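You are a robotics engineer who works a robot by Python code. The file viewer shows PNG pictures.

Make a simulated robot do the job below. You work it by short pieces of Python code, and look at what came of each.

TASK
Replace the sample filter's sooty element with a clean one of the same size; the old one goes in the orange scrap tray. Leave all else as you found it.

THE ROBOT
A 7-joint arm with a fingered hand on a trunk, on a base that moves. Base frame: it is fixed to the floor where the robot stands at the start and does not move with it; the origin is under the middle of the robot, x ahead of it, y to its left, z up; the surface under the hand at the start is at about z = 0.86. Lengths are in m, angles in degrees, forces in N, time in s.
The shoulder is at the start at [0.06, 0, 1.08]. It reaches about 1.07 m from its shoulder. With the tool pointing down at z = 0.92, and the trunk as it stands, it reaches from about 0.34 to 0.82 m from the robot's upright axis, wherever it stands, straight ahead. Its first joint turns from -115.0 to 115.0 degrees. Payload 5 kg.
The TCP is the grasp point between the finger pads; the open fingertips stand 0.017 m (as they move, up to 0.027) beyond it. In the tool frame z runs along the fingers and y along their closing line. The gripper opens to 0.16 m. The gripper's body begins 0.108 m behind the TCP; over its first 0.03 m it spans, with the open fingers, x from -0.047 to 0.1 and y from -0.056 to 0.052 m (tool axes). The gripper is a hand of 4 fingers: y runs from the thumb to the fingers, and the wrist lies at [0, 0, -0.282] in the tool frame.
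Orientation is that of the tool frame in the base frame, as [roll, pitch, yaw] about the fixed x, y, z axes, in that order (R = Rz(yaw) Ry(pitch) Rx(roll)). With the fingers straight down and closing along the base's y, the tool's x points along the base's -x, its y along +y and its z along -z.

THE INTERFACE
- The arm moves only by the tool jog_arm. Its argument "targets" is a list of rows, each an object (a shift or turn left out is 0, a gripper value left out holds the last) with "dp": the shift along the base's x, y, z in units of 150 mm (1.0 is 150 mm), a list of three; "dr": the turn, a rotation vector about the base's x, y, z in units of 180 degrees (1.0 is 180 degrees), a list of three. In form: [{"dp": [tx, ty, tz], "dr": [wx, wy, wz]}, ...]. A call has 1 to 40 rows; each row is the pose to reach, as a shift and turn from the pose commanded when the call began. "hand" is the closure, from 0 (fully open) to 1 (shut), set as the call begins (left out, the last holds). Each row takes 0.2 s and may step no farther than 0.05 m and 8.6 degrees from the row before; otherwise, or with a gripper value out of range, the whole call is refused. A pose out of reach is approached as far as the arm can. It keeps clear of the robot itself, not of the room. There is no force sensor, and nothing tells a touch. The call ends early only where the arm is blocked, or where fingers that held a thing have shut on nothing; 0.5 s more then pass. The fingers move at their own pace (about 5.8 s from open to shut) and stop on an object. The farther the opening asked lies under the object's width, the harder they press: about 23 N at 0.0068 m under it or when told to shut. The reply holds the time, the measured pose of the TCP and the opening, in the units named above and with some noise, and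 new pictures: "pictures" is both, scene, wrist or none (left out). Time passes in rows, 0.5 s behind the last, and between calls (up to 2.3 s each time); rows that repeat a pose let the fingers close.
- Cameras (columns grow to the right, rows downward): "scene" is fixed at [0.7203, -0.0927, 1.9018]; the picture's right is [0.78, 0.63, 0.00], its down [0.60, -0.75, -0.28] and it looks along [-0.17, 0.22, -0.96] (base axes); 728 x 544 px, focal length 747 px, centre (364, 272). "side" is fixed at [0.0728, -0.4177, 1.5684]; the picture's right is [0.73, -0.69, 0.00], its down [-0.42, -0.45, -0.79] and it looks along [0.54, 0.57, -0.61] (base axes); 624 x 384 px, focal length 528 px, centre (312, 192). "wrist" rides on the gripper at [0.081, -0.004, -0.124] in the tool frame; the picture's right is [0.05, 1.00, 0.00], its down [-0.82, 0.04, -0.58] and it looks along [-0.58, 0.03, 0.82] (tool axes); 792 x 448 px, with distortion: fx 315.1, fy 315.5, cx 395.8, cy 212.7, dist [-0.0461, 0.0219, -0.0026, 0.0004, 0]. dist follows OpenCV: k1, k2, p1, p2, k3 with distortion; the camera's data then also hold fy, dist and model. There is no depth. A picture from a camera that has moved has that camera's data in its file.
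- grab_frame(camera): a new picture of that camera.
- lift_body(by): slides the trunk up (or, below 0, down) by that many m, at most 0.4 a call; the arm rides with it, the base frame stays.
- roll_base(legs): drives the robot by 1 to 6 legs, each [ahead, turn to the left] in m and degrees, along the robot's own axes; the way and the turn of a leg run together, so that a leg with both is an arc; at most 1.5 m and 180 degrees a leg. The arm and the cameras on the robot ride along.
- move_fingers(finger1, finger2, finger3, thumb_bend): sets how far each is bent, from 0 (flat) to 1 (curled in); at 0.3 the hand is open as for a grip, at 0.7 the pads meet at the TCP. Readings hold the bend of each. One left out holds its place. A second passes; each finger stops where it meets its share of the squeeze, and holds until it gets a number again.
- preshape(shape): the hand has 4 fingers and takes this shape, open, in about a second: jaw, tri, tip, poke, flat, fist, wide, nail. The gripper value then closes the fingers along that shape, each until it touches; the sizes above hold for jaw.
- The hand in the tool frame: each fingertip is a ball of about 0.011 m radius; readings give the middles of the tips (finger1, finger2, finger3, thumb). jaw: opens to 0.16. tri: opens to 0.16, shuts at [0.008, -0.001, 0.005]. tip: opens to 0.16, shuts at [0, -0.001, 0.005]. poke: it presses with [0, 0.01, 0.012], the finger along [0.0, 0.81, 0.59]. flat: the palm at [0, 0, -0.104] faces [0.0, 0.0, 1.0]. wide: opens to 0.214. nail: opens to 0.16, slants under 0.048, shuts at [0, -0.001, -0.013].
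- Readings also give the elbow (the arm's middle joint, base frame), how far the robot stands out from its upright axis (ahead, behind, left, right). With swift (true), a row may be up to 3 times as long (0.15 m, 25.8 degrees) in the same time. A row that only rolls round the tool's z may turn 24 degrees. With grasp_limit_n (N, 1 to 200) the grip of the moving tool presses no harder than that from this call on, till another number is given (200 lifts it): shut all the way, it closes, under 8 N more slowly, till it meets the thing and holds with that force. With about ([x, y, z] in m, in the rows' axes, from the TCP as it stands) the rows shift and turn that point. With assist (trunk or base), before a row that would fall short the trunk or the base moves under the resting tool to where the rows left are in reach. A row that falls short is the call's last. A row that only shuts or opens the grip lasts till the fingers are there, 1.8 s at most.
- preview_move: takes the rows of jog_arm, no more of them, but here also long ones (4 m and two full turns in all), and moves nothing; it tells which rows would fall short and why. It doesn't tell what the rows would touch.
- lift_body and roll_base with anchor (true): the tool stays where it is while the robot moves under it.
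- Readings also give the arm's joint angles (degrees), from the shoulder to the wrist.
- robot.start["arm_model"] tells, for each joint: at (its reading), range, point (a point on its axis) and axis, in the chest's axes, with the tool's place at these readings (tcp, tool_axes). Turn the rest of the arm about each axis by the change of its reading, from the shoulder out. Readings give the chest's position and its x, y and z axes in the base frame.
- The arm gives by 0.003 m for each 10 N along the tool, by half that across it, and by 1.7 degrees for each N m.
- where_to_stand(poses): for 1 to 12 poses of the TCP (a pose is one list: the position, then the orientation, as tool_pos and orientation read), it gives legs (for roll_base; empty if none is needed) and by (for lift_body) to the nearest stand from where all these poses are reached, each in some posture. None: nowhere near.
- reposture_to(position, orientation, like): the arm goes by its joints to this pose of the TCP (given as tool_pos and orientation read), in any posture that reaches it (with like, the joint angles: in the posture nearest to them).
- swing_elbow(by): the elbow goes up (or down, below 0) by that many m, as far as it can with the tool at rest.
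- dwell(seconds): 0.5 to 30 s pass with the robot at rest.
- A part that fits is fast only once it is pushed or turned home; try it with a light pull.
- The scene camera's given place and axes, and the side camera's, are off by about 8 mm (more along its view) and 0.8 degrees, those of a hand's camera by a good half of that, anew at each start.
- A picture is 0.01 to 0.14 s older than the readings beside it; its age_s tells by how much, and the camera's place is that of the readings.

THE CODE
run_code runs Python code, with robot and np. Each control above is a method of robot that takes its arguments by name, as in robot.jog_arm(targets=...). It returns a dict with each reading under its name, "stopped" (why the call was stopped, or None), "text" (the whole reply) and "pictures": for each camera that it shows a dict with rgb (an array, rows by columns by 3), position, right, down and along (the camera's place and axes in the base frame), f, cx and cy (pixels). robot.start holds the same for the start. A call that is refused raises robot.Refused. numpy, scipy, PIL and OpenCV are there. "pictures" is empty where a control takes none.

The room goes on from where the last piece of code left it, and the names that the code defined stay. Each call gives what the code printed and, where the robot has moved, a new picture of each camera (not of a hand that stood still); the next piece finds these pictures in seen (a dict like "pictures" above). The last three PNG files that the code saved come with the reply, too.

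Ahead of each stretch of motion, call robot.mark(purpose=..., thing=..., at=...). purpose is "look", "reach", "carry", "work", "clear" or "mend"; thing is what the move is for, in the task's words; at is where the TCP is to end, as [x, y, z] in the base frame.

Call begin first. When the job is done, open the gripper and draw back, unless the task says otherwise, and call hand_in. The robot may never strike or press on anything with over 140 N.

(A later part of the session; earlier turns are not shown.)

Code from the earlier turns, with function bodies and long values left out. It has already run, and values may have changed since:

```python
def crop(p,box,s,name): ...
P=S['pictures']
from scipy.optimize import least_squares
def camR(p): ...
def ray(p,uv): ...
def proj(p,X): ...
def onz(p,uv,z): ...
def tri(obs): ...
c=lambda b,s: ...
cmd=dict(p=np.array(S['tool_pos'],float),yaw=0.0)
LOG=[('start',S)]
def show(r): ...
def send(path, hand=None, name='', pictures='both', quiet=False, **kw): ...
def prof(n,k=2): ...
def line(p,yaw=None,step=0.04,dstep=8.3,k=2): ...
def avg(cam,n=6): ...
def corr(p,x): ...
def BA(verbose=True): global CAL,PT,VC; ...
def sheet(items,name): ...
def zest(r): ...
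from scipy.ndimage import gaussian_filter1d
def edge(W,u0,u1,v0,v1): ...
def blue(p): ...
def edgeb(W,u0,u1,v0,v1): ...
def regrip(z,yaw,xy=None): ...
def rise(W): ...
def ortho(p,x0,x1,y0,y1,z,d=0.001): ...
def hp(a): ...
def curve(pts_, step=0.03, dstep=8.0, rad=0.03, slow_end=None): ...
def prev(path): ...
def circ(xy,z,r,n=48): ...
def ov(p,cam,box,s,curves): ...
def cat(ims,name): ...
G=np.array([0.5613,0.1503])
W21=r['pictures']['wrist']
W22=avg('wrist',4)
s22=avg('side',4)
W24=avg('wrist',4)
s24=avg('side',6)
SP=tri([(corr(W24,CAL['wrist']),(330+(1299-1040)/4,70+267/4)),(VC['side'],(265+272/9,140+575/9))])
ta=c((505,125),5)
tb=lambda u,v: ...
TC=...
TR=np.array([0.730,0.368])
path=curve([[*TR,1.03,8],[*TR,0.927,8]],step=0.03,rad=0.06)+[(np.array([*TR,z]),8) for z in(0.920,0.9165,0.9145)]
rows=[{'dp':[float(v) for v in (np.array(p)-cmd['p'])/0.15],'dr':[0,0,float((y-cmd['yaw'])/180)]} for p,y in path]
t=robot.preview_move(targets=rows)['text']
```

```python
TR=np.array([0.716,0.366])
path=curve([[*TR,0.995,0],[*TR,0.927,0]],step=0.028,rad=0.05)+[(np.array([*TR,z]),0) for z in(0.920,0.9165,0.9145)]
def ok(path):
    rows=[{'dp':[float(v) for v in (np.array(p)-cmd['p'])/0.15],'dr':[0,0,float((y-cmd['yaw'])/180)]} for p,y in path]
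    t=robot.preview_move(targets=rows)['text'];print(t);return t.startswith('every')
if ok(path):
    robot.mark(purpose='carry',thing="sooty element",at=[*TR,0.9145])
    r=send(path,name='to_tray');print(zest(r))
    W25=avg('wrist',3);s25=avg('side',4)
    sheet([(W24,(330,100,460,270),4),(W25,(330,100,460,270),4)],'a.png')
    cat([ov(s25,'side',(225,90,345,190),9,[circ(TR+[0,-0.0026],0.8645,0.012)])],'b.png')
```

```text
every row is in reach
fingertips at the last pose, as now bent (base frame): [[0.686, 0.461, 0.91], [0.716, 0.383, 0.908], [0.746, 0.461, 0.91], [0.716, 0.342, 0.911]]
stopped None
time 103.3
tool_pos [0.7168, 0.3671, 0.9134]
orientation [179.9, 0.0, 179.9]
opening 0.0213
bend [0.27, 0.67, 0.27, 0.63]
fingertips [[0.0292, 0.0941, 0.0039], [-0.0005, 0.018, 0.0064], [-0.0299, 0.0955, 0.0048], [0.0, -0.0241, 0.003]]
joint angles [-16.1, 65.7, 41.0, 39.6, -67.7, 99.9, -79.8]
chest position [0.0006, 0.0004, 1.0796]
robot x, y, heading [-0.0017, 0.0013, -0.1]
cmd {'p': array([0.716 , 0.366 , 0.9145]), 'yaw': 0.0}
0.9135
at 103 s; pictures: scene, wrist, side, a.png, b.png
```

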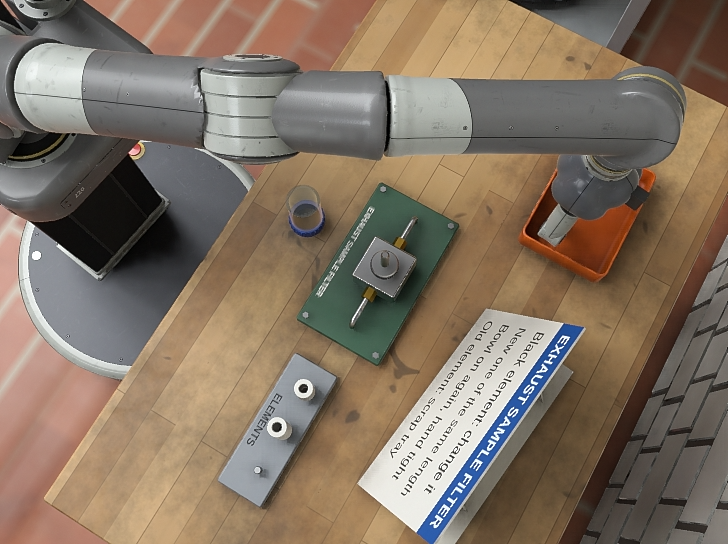

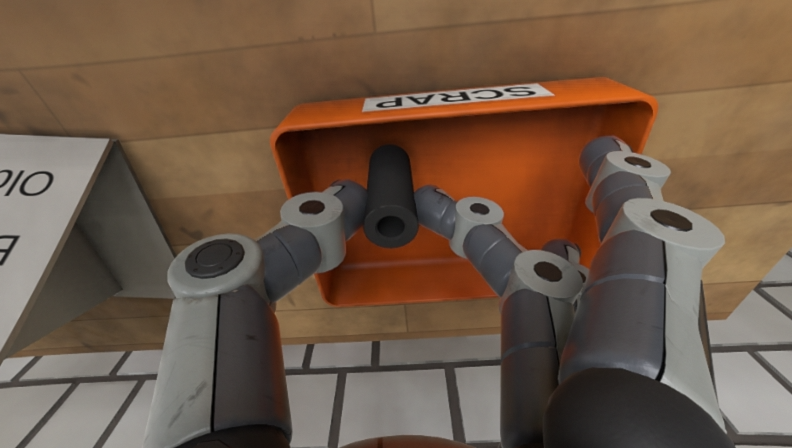

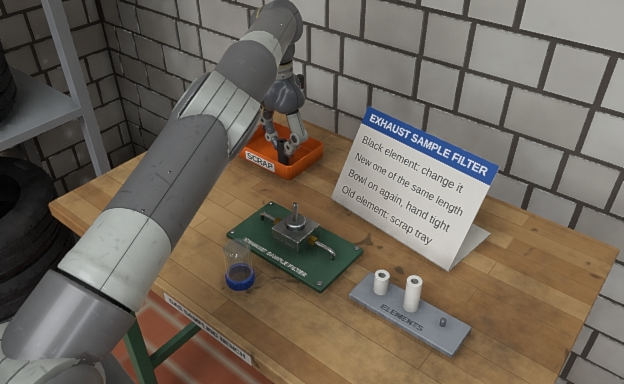

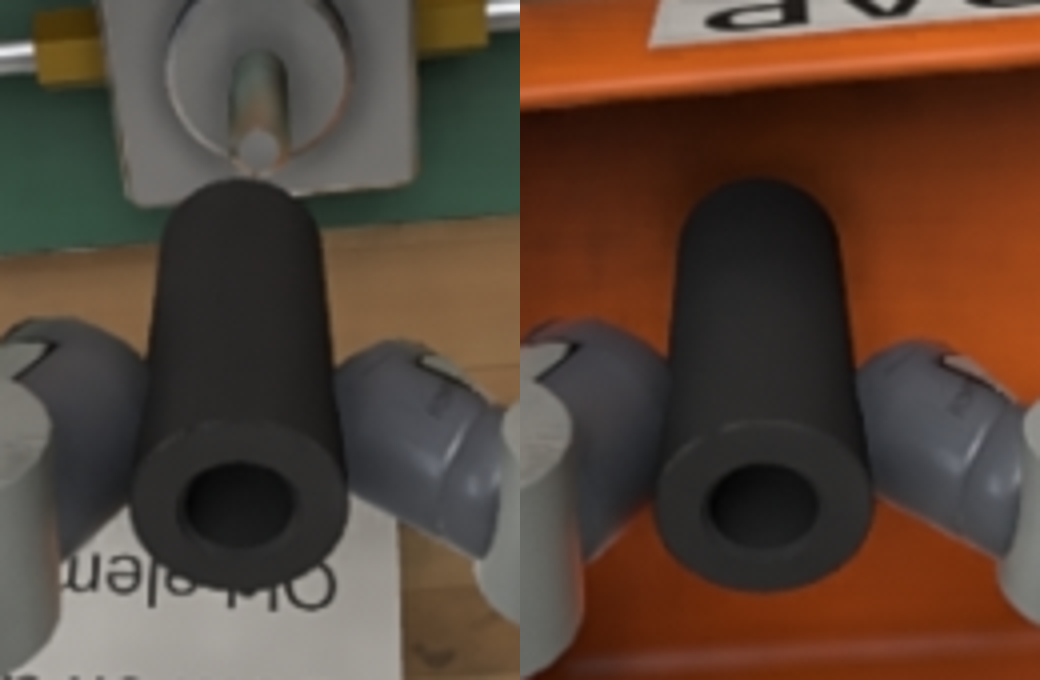

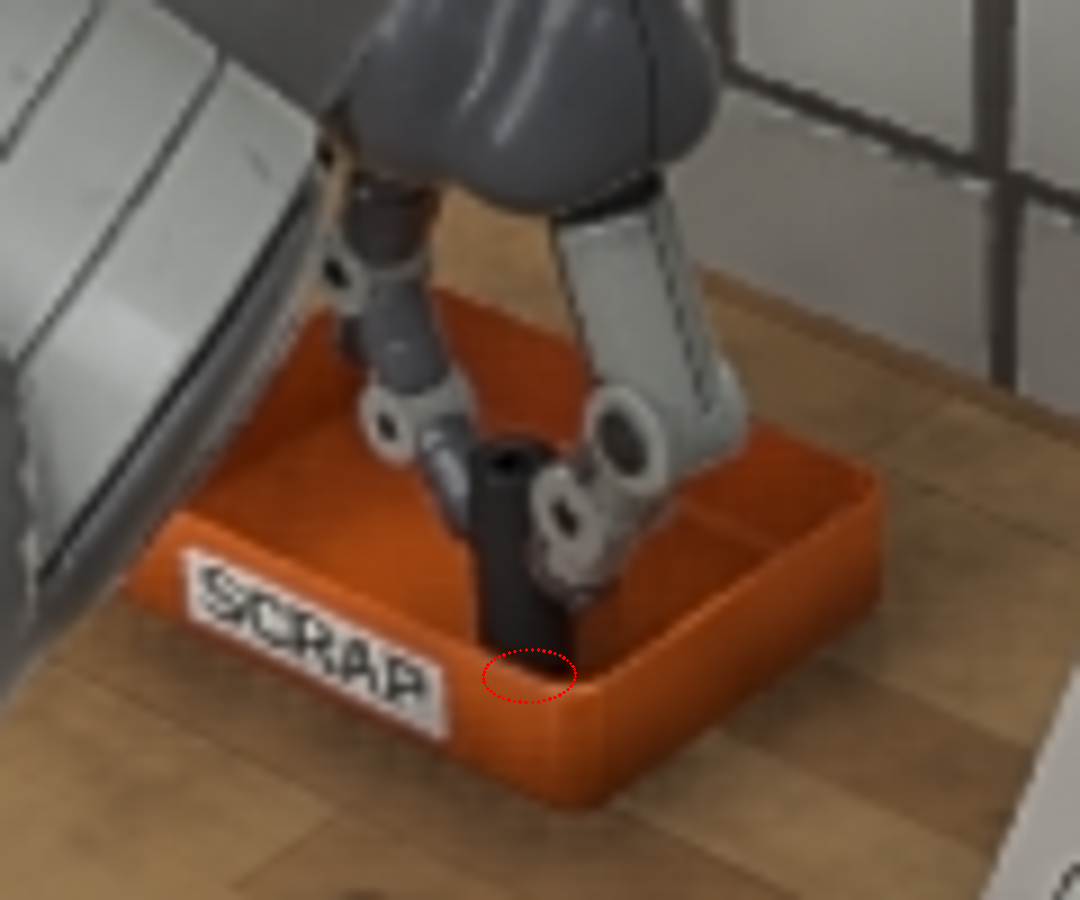

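```python
robot.mark(purpose='clear',thing="sooty element",at=[*TR,0.99])
r=send([(cmd['p'],0)]*2,hand=0.72,name='release_old',pictures=None)
assert r['opening']>0.036
def Rz(y): 
    a=np.radians(y);return np.array([[np.cos(a),-np.sin(a)],[np.sin(a),np.cos(a)]])
LG=PT['long_top'][:2]+Rz(50)@np.array([0,0.0012])
path=curve([[*TR,1.0,0],[0.645,0.15,1.03,20],[*LG,1.01,50],[*LG,0.97,50]],step=0.038,rad=0.04)
if ok(path):
    robot.mark(purpose='reach',thing="clean element",at=[*LG,0.9225])
    r=send(path,name='to_new')
    W26=avg('wrist',3)
    L=PT['long_top']
    cat([ov(W26,'wrist',(300,60,520,260),5,[circ(L,L[2],0.012),np.array(list(PT.values()))])],'a.png')
```

```text
stopped None
time 105.0
tool_pos [0.7169, 0.3669, 0.9136]
orientation [179.9, 0.0, 179.9]
opening 0.0441
bend [0.01, 0.59, 0.02, 0.59]
fingertips [[0.0298, 0.1245, -0.0148], [-0.0003, 0.0321, 0.006], [-0.03, 0.1239, -0.0152], [0.0002, -0.0357, 0.004]]
joint angles [-16.0, 65.7, 41.0, 39.6, -67.7, 99.8, -79.7]
chest position [0.0006, 0.0003, 1.0796]
robot x, y, heading [-0.0017, 0.0013, -0.1]
cmd {'p': array([0.716 , 0.366 , 0.9145]), 'yaw': 0.0}
every row is in reach
fingertips at the last pose, as now bent (base frame): [[0.472, -0.051, 0.985], [0.562, -0.087, 0.964], [0.511, -0.005, 0.985], [0.615, -0.131, 0.966]]
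stopped None
time 109.3
tool_pos [0.5862, -0.1068, 0.9694]
orientation [-180.0, -0.2, -130.3]
opening 0.044
bend [0.02, 0.59, 0.02, 0.59]
fingertips [[0.0303, 0.1219, -0.0134], [-0.0003, 0.0321, 0.006], [-0.03, 0.1239, -0.0152], [-0.0003, -0.0354, 0.0044]]
joint angles [57.2, 36.2, 62.2, 99.5, -57.0, 78.2, -146.5]
chest position [0.0005, 0.0002, 1.0791]
robot x, y, heading [-0.0017, 0.0013, -0.1]
cmd {'p': array([ 0.5868, -0.1084,  0.97  ]), 'yaw': 50.0}
at 109 s; pictures: scene, wrist, side, a.png
```

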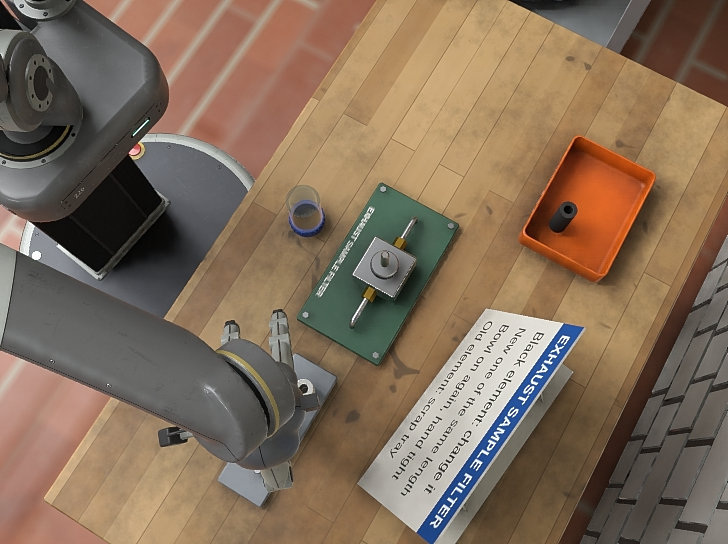

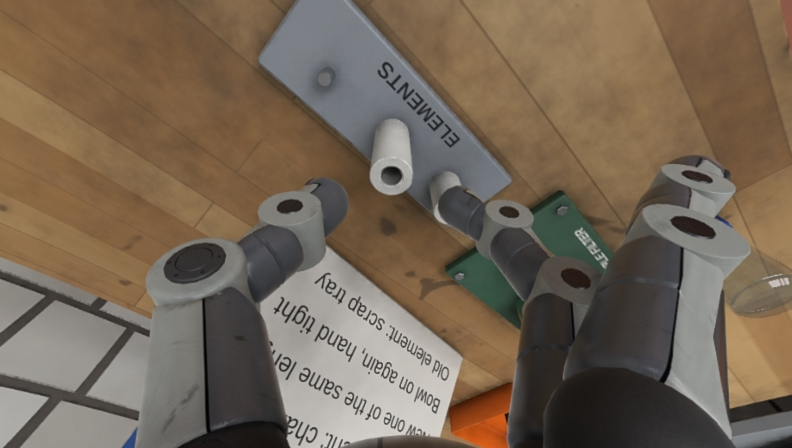

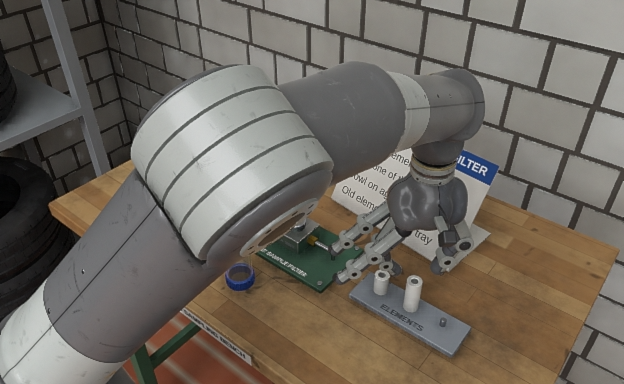

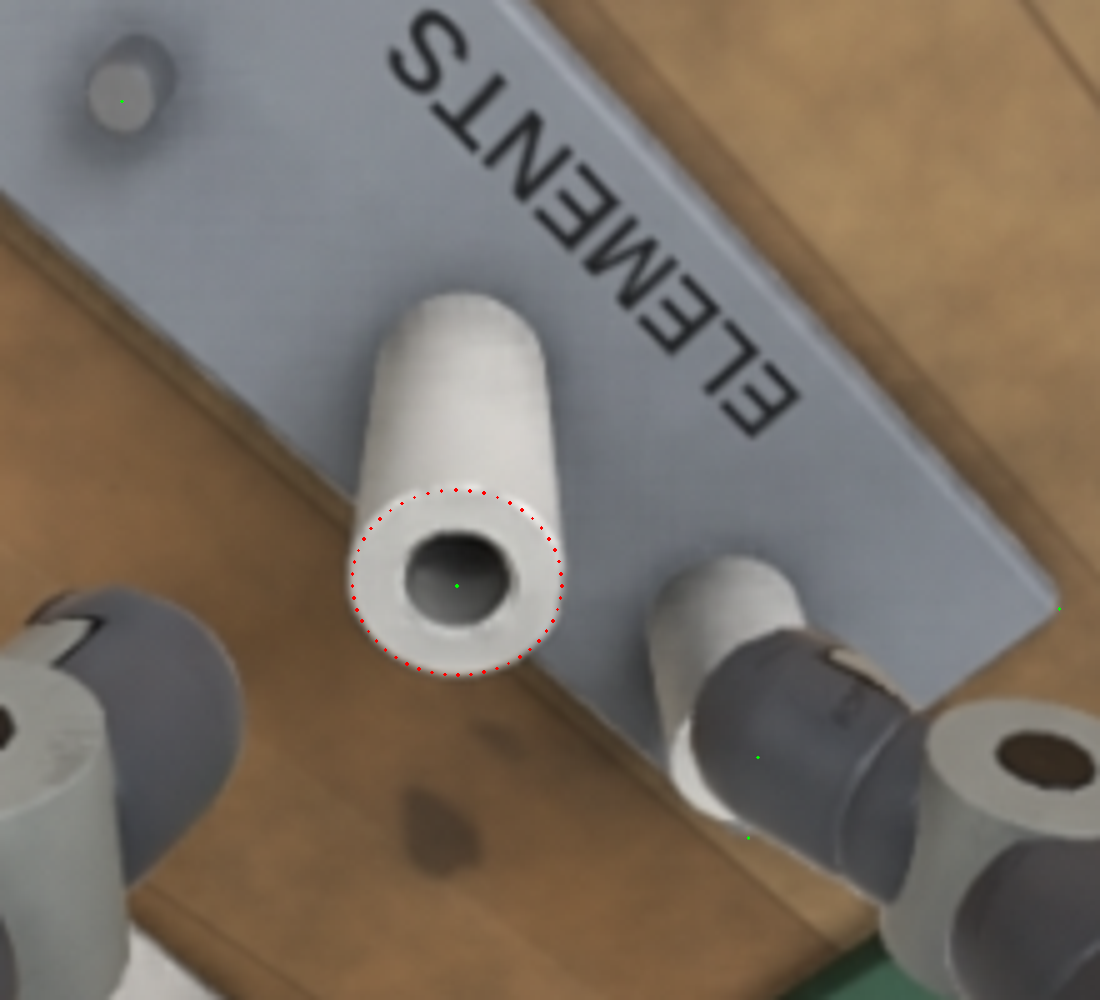

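```python
R0=np.diag([-1.,1,-1]);TCAM=dict(P['wrist'])
TCAM['position']=np.array([0.081,-0.004,-0.1237])
for k in('right','down','along'):TCAM[k]=R0@P['wrist'][k]
TCAM=corr(TCAM,CAL['wrist'])
e_new=onz(TCAM,(300+458/5,60+581/5),0.033);e_old=onz(TCAM,(310+321/4,90+543/4),-0.0143);print(e_new,e_old)
d=e_new[:2]-np.array([e_old[0]*0.5,-0.0018]);db=Rz(50)@np.array([-d[0],d[1]]);print(db)
assert np.linalg.norm(db)<0.003
LG=LG+db
r=send(line([*LG,0.9228],step=0.015),name='down_new',pictures='wrist');W27=r['pictures']['wrist']
r=send([(cmd['p'],50)]*2,hand=1,grasp_limit_n=15,name='grip_new')
W28=avg('wrist',3)
sheet([(W22,(330,100,460,270),4),(W27,(330,100,460,270),4),(W28,(330,100,460,270),4)],'a.png')
```

```text
[ 0.0004 -0.0009  0.033 ] [ 0.001  -0.0009 -0.0143]
[-0.0007  0.0006]
stopped None
time 110.9
tool_pos [0.5867, -0.1076, 0.9227]
orientation [179.9, -0.2, -130.4]
opening 0.044
bend [0.02, 0.59, 0.02, 0.59]
fingertips [[0.0303, 0.1219, -0.0134], [-0.0003, 0.0321, 0.006], [-0.03, 0.1239, -0.0152], [-0.0003, -0.0354, 0.0044]]
joint angles [55.3, 39.4, 59.3, 102.1, -58.6, 72.4, -141.8]
chest position [0.0007, 0.0, 1.0791]
robot x, y, heading [-0.0017, 0.0013, -0.1]
cmd {'p': array([ 0.5862, -0.1078,  0.9228]), 'yaw': 50.0}
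stopped None
time 112.8
tool_pos [0.5865, -0.1077, 0.923]
orientation [-180.0, -0.2, -130.4]
opening 0.0203
bend [0.16, 0.66, 0.15, 0.65]
fingertips [[0.0302, 0.1074, -0.0014], [0.0006, 0.019, 0.0062], [-0.0298, 0.1096, -0.003], [-0.0006, -0.0219, 0.0046]]
joint angles [55.3, 39.4, 59.3, 102.1, -58.6, 72.3, -141.8]
chest position [0.0006, 0.0001, 1.0791]
robot x, y, heading [-0.0017, 0.0013, -0.1]
cmd {'p': array([ 0.5862, -0.1078,  0.9228]), 'yaw': 50.0}
at 113 s; pictures: scene, wrist, side, a.png
```

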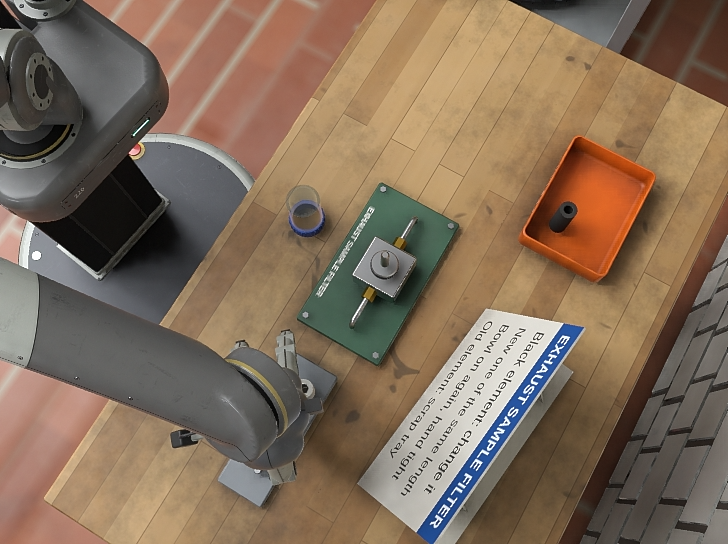

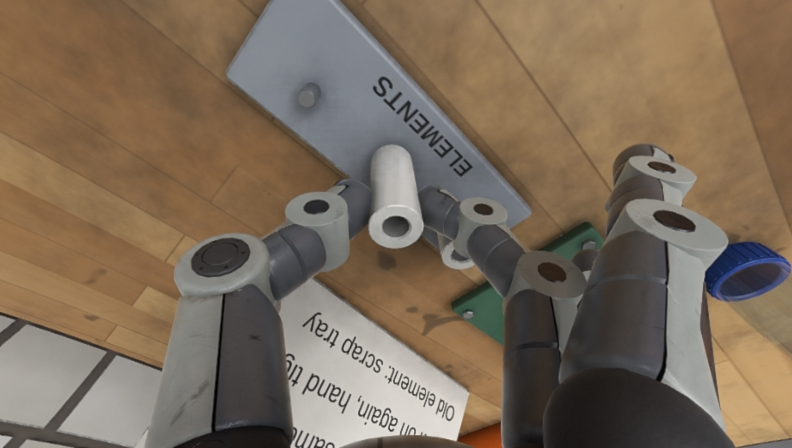

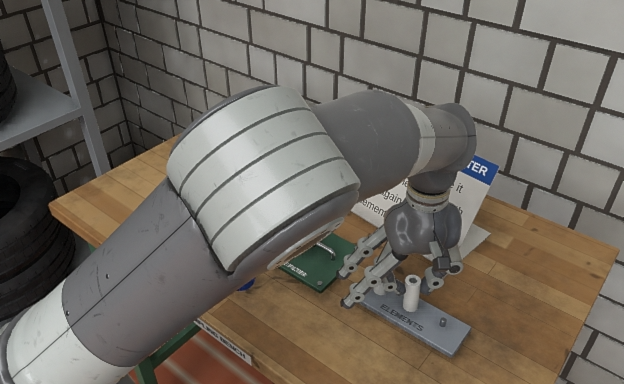

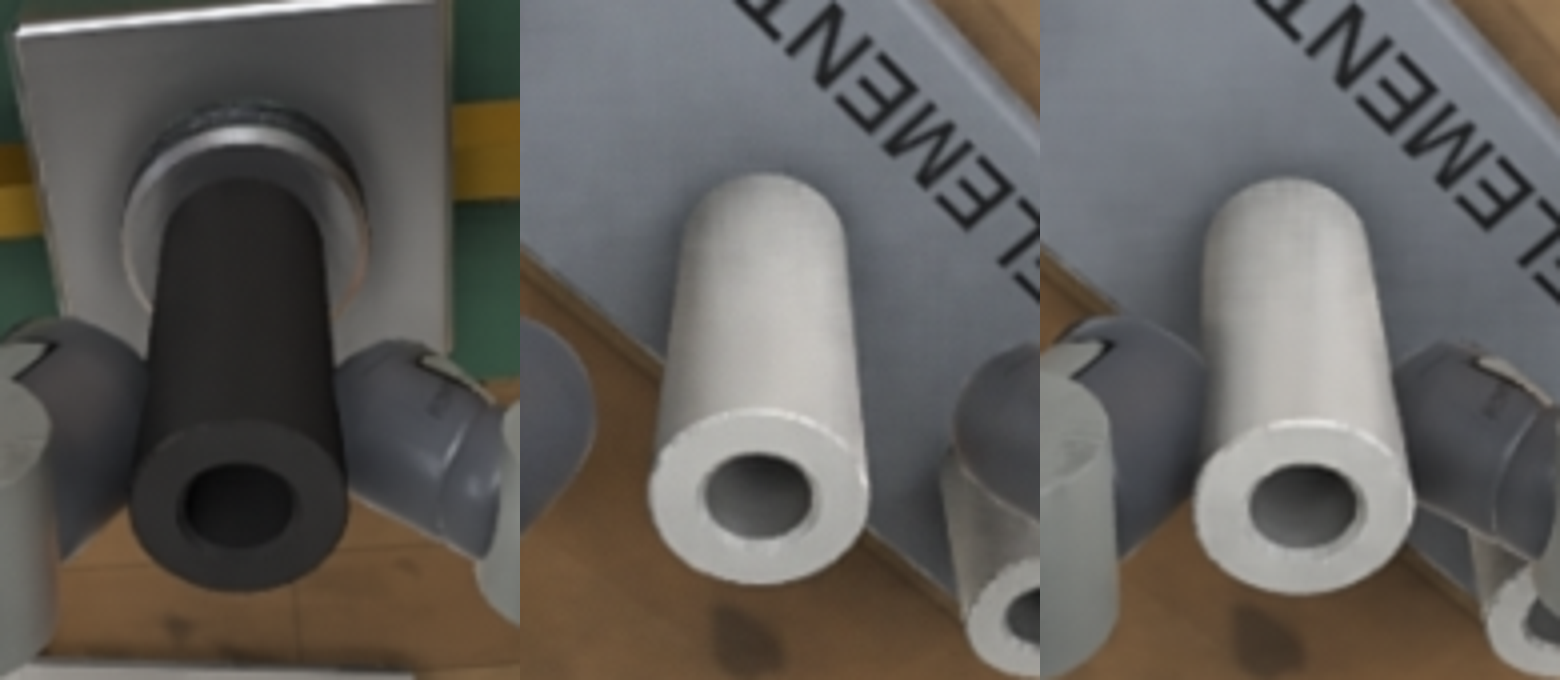

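```python
robot.mark(purpose='carry',thing="clean element",at=[*G,0.970])
pre=[(np.array([*LG,z]),50) for z in(0.926,0.932,0.940,0.950)]
sv=dict(cmd);cmd['p']=pre[-1][0]
path=pre+curve([[*LG,1.045,45],[*G,1.05,0],[*G,1.022,0]],step=0.032,rad=0.05);cmd.update(sv)
r=send(path,name='to_spigot')
W29=avg('wrist',5);s29=avg('side',8);c29=avg('scene',4)
sheet([(W24,(330,80,460,260),4),(W28,(330,80,460,260),4),(W29,(330,80,460,260),4)],'a.png')
sheet([(s24,(265,140,330,255),9),(s29,(265,140,330,255),9)],'b.png')
```

```text
stopped None
time 117.1
tool_pos [0.5615, 0.1508, 1.0214]
orientation [-179.9, 0.1, 179.7]
opening 0.0203
bend [0.16, 0.66, 0.26, 0.65]
fingertips [[0.0302, 0.1055, 0.0003], [0.0006, 0.019, 0.0062], [-0.03, 0.0951, 0.0045], [-0.0006, -0.0219, 0.0046]]
joint angles [28.1, 27.2, 58.2, 98.6, -47.7, 80.6, -76.1]
chest position [0.002, 0.0013, 1.0813]
robot x, y, heading [-0.0017, 0.0013, -0.1]
cmd {'p': array([0.5613, 0.1503, 1.022 ]), 'yaw': 0.0}
at 117 s; pictures: scene, wrist, side, a.png, b.png
```

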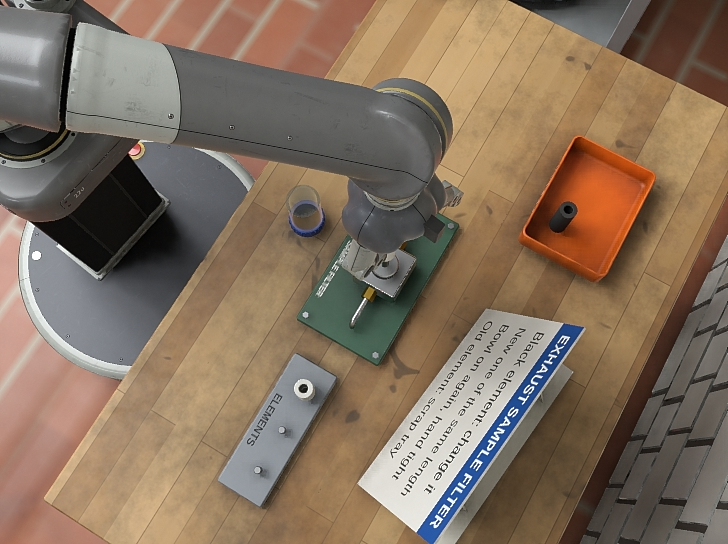

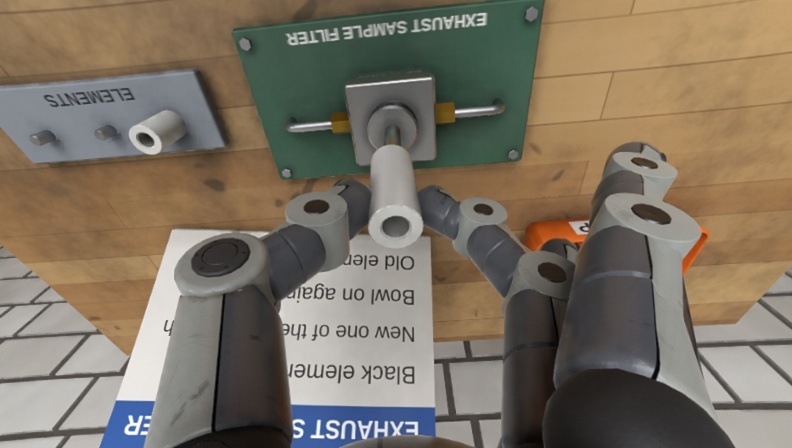

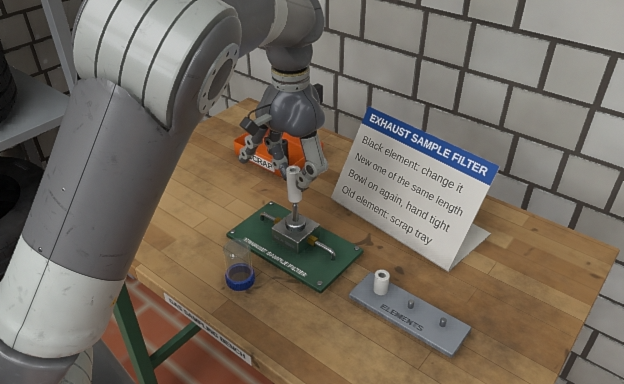

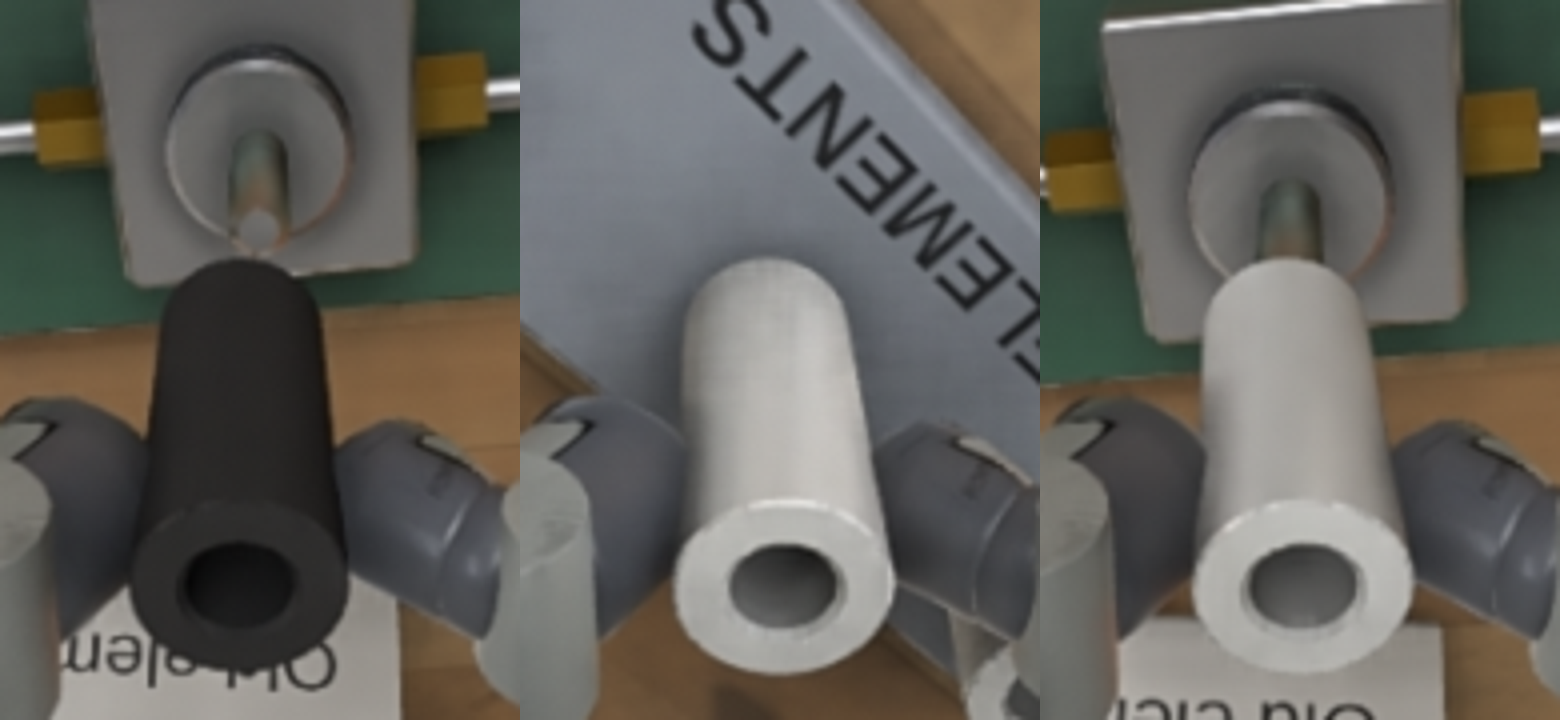

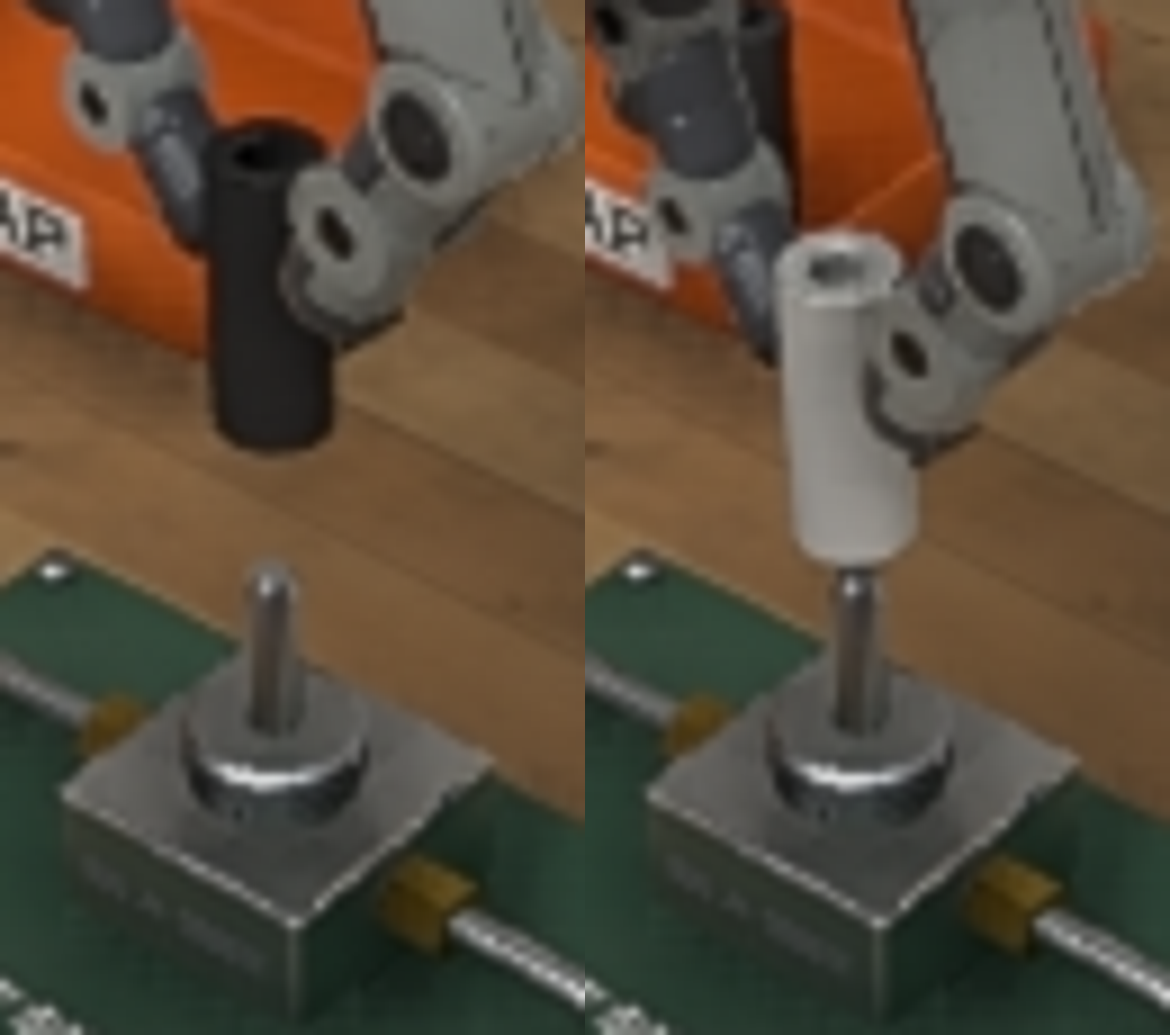

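```python
from scipy.ndimage import map_coordinates
def fitcirc(W,cam,c0,z,r0,angs,sign=0,free_r=False,w=2.5):
    g=W['rgb'].astype(float).mean(2);c0=np.array(c0,float)
    for it in range(3):
        pts2=[]
        for a in np.radians(angs):
            u=np.array([np.cos(a),np.sin(a)]);p0=proj(cam,[*(c0+r0*u),z])[0];n=proj(cam,[*(c0+(r0+.001)*u),z])[0]-p0;n/=np.linalg.norm(n)
            t=np.arange(-w,w+.01,0.1);q=p0+t[:,None]*n-0.5
            d=np.gradient(gaussian_filter1d(map_coordinates(g,[q[:,1],q[:,0]],order=3),3,mode='nearest'));d=abs(d) if sign==0 else sign*d
            pts2.append(onz(cam,p0+t[np.argmax(d)]*n,z)[:2])
        pts2=np.array(pts2)
        s=least_squares(lambda x:(np.linalg.norm(pts2-x[:2],axis=1)-(x[2] if free_r else r0))*1e4,[*c0,r0],loss='soft_l1',x_scale=1e-3);c0=s.x[:2]
        if free_r:r0=s.x[2]
    return c0,r0,np.std(s.fun)/10
for n,W,sg in(('old seated',W21,1),('old grip',W22,1),('old up',W24,1),('new',W29,-1)):
    hole=fitcirc(W,TCAM,[0.001,-0.001+(0.0025 if n=='new' else 0)],-0.0143,0.0062,range(0,360,15),1,True)
    bot=fitcirc(W,TCAM,[0.001,-0.001],0.0495,0.0119,range(-75,76,10),sg)
    print(n,hole,bot)
for n,W,z in(('w21',W21,0.970),('w24',W24,1.05),('w29',W29,1.022)):
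    print(n,'neck',fitcirc(W,TCAM,[0.001,-0.001],z-0.9185,0.019,range(-80,81,10),-1,False))
cat([ov(W29,TCAM,(345,90,445,255),6,[circ([0.001,-0.001],1.022-0.9185,0.019),circ([0.001,-0.001],0.0495,0.012)]),ov(W21,TCAM,(345,90,445,255),6,[circ([0.001,-0.001],0.970-0.9185,0.019),circ([0.001,-0.001],0.0495,0.012)])],'a.png')
```

```text
old seated (array([ 0.0011, -0.0009]), np.float64(0.00615863451357016), np.float64(0.2127323782071932)) (array([ 0.0012, -0.0011]), 0.0119, np.float64(0.1911451342974783))
old grip (array([ 0.0004, -0.0012]), np.float64(0.006179680648230588), np.float64(0.23874836766435928)) (array([ 0.001 , -0.0016]), 0.0119, np.float64(0.2043880313081699))
old up (array([ 0.0005, -0.0011]), np.float64(0.006183158138926154), np.float64(0.11935949661931397)) (array([ 0.0009, -0.0018]), 0.0119, np.float64(0.3316108917632977))
new (array([0.0005, 0.0016]), np.float64(0.0061235392173033245), np.float64(0.18016959267274663)) (array([ 0.0009, -0.0012]), 0.0119, np.float64(0.16076882303757326))
w21 neck (array([ 0.0009, -0.0012]), 0.019, np.float64(0.10447762543680776))
w24 neck (array([0.001 , 0.0001]), 0.019, np.float64(0.5701059688117043))
w29 neck (array([ 0.0009, -0.0012]), 0.019, np.float64(0.6039903908225388))
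at 117 s; pictures: a.png
```

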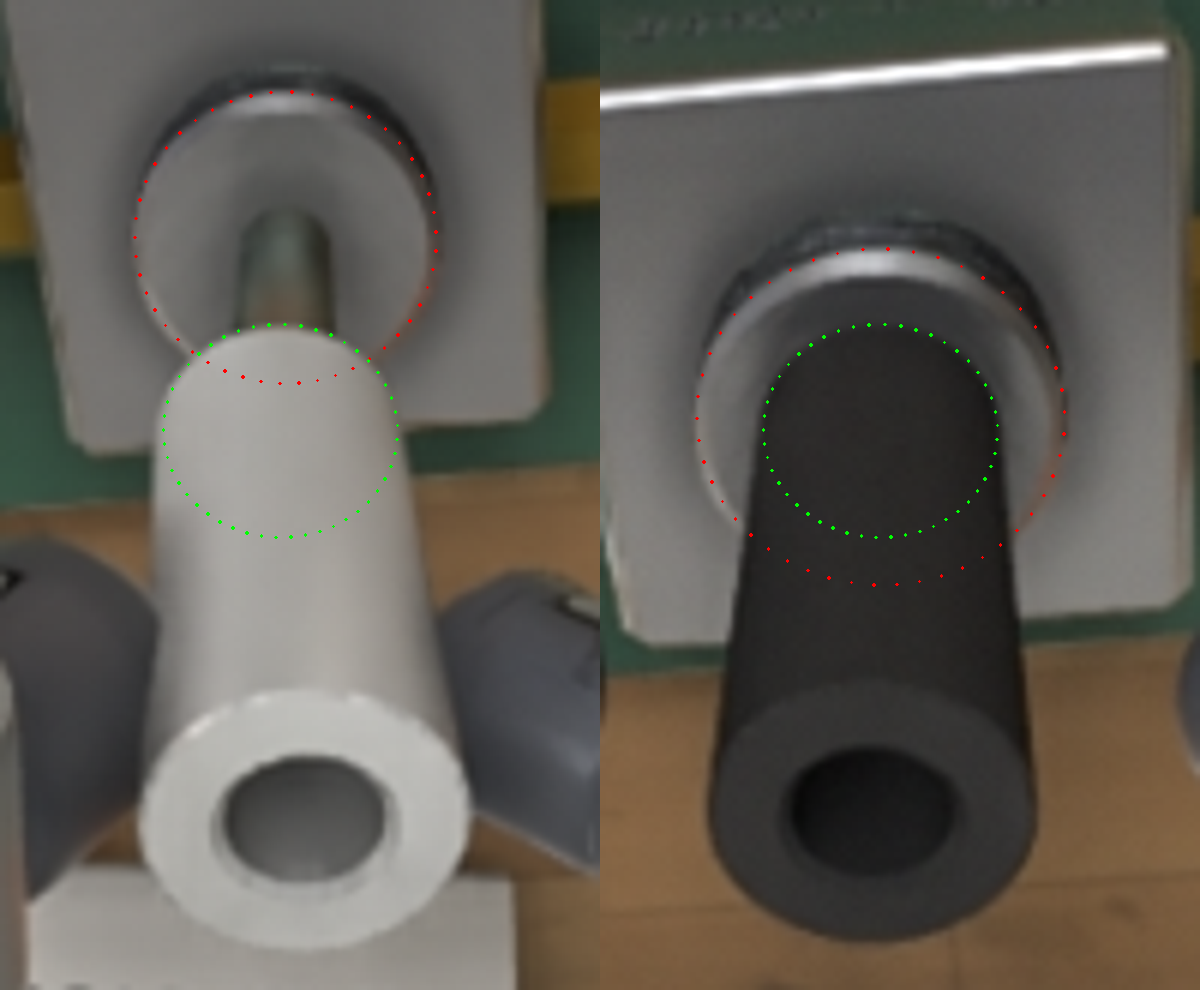

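```python
cmd['tilt']=0.0
def sendt(path,hand=None,name='',**kw):
    rows=[{'dp':[float(v) for v in (np.array(p)-cmd['p'])/0.15],'dr':[float((t-cmd['tilt'])/180),0,0]} for p,t in path]
    if hand is not None:kw['hand']=hand
    r=robot.jog_arm(targets=rows,pictures='wrist',**kw);cmd['p']=np.array(path[-1][0],float);cmd['tilt']=path[-1][1];LOG.append((name,r));show(r);return r
G2=G+np.array([0,-0.002])
path=[([*(G+G2)/2,1.020],1.15),([*G2,1.017],2.3)]+[([*G2,z],2.3) for z in(1.014,1.011,1.008,1.005,1.002,0.999)]
r=sendt(path,name='insert1');print(zest(r))
W30=avg('wrist',3);s30=avg('side',6)
sheet([(W29,(330,80,460,260),4),(W30,(330,80,460,260),4),(s30,(265,150,330,255),7)],'a.png')
```

```text
stopped None
time 118.9
tool_pos [0.5619, 0.1487, 0.9972]
orientation [177.7, 0.1, 179.9]
opening 0.0203
bend [0.16, 0.66, 0.26, 0.65]
fingertips [[0.0302, 0.1055, 0.0003], [0.0006, 0.019, 0.0062], [-0.03, 0.0951, 0.0045], [-0.0006, -0.0219, 0.0046]]
joint angles [30.7, 29.0, 59.7, 101.1, -46.6, 75.9, -74.6]
chest position [0.0004, -0.0005, 1.0796]
robot x, y, heading [-0.0017, 0.0013, -0.1]
cmd {'p': array([0.5613, 0.1483, 0.999 ]), 'yaw': 0.0, 'tilt': 2.3}
0.9979499999999999
at 119 s; pictures: scene, wrist, side, a.png
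```

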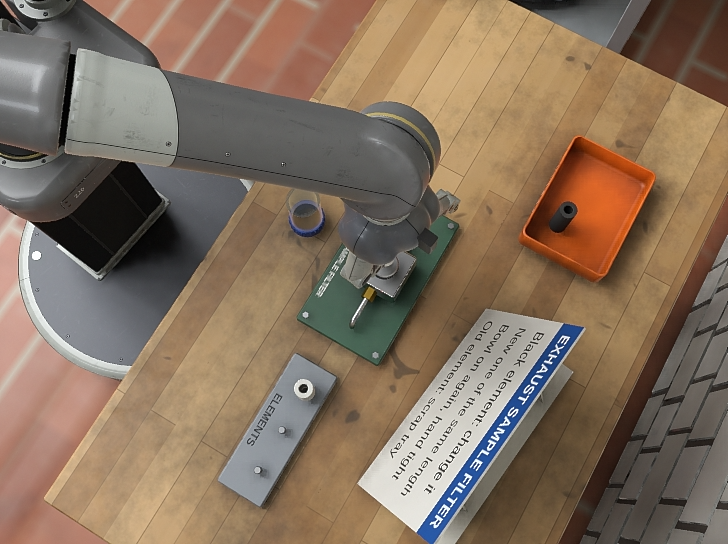

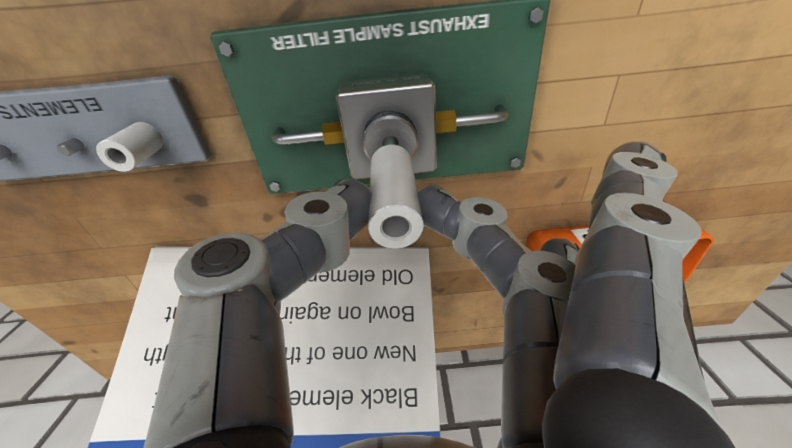

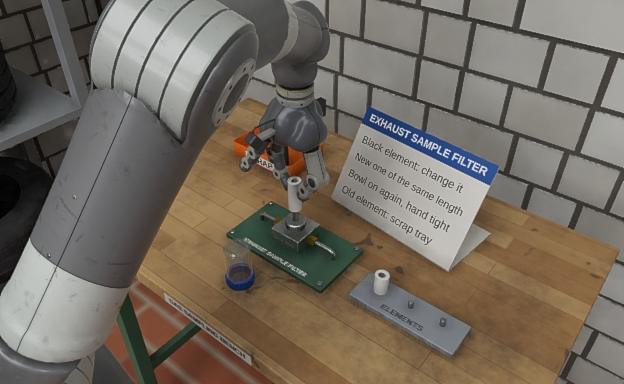

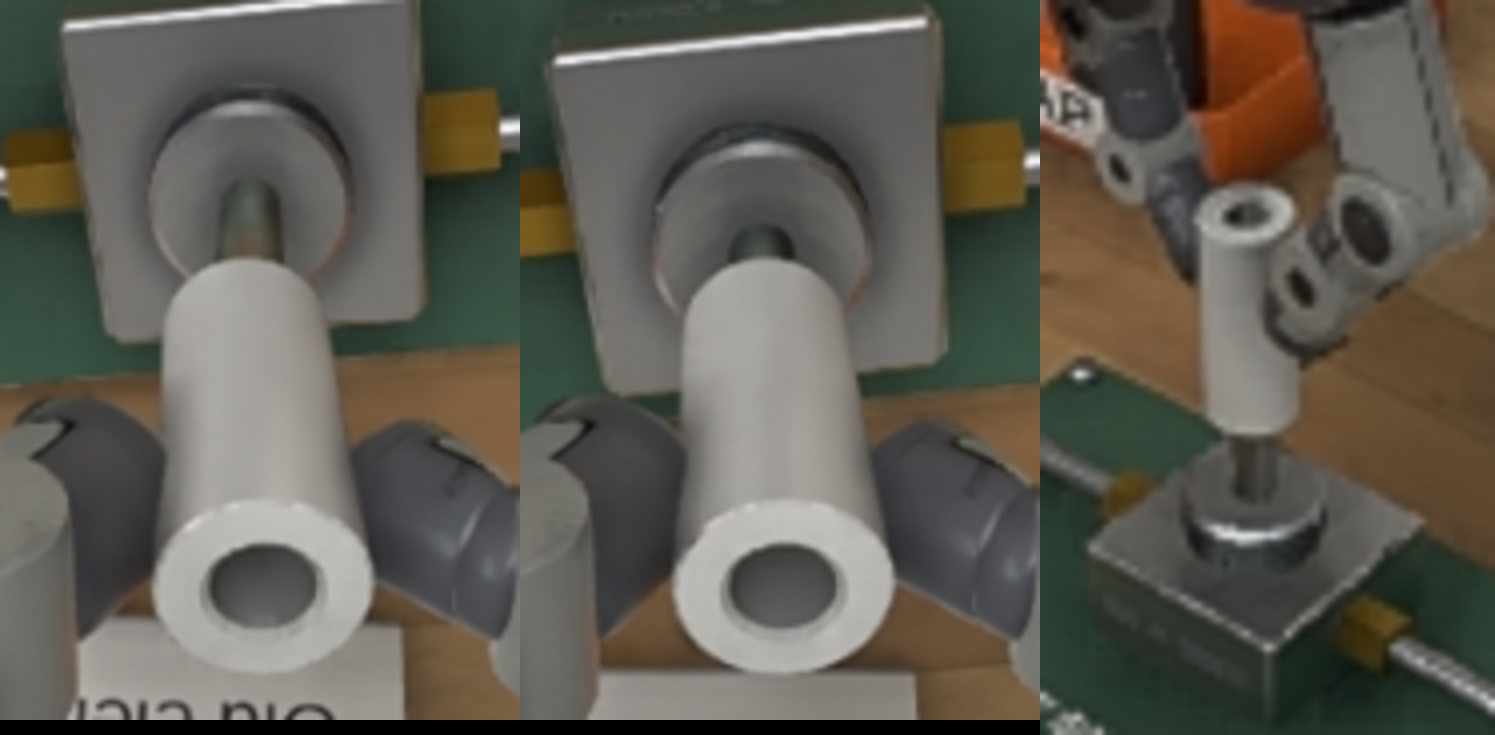

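```python
robot.mark(purpose='work',thing="clean element",at=[*G2,0.970])
r=sendt([([*G2,z],2.3) for z in(0.995,0.990,0.985,0.980,0.976,0.973,0.971,0.969,0.967,0.9655)],name='press',grasp_limit_n=20);print(zest(r))
W31=avg('wrist',3);s31=avg('side',6)
sheet([(W22,(330,80,460,260),4),(W30,(330,80,460,260),4),(W31,(330,80,460,260),4)],'a.png')
sheet([(s22,(265,165,330,255),10),(s31,(265,165,330,255),10)],'b.png')
```

```text
stopped None
time 121.1
tool_pos [0.5615, 0.149, 0.9679]
orientation [177.7, 0.2, 179.8]
opening 0.0203
bend [0.16, 0.66, 0.26, 0.65]
fingertips [[0.0302, 0.1055, 0.0003], [0.0, 0.0187, 0.0054], [-0.03, 0.0951, 0.0045], [0.0, -0.0221, 0.0027]]
joint angles [29.4, 31.0, 58.0, 103.2, -47.3, 71.5, -71.4]
chest position [-0.0004, -0.0005, 1.0786]
robot x, y, heading [-0.0017, 0.0013, -0.1]
cmd {'p': array([0.5613, 0.1483, 0.9655]), 'yaw': 0.0, 'tilt': 2.3}
0.9675999999999998
at 121 s; pictures: scene, wrist, side, a.png, b.png
```

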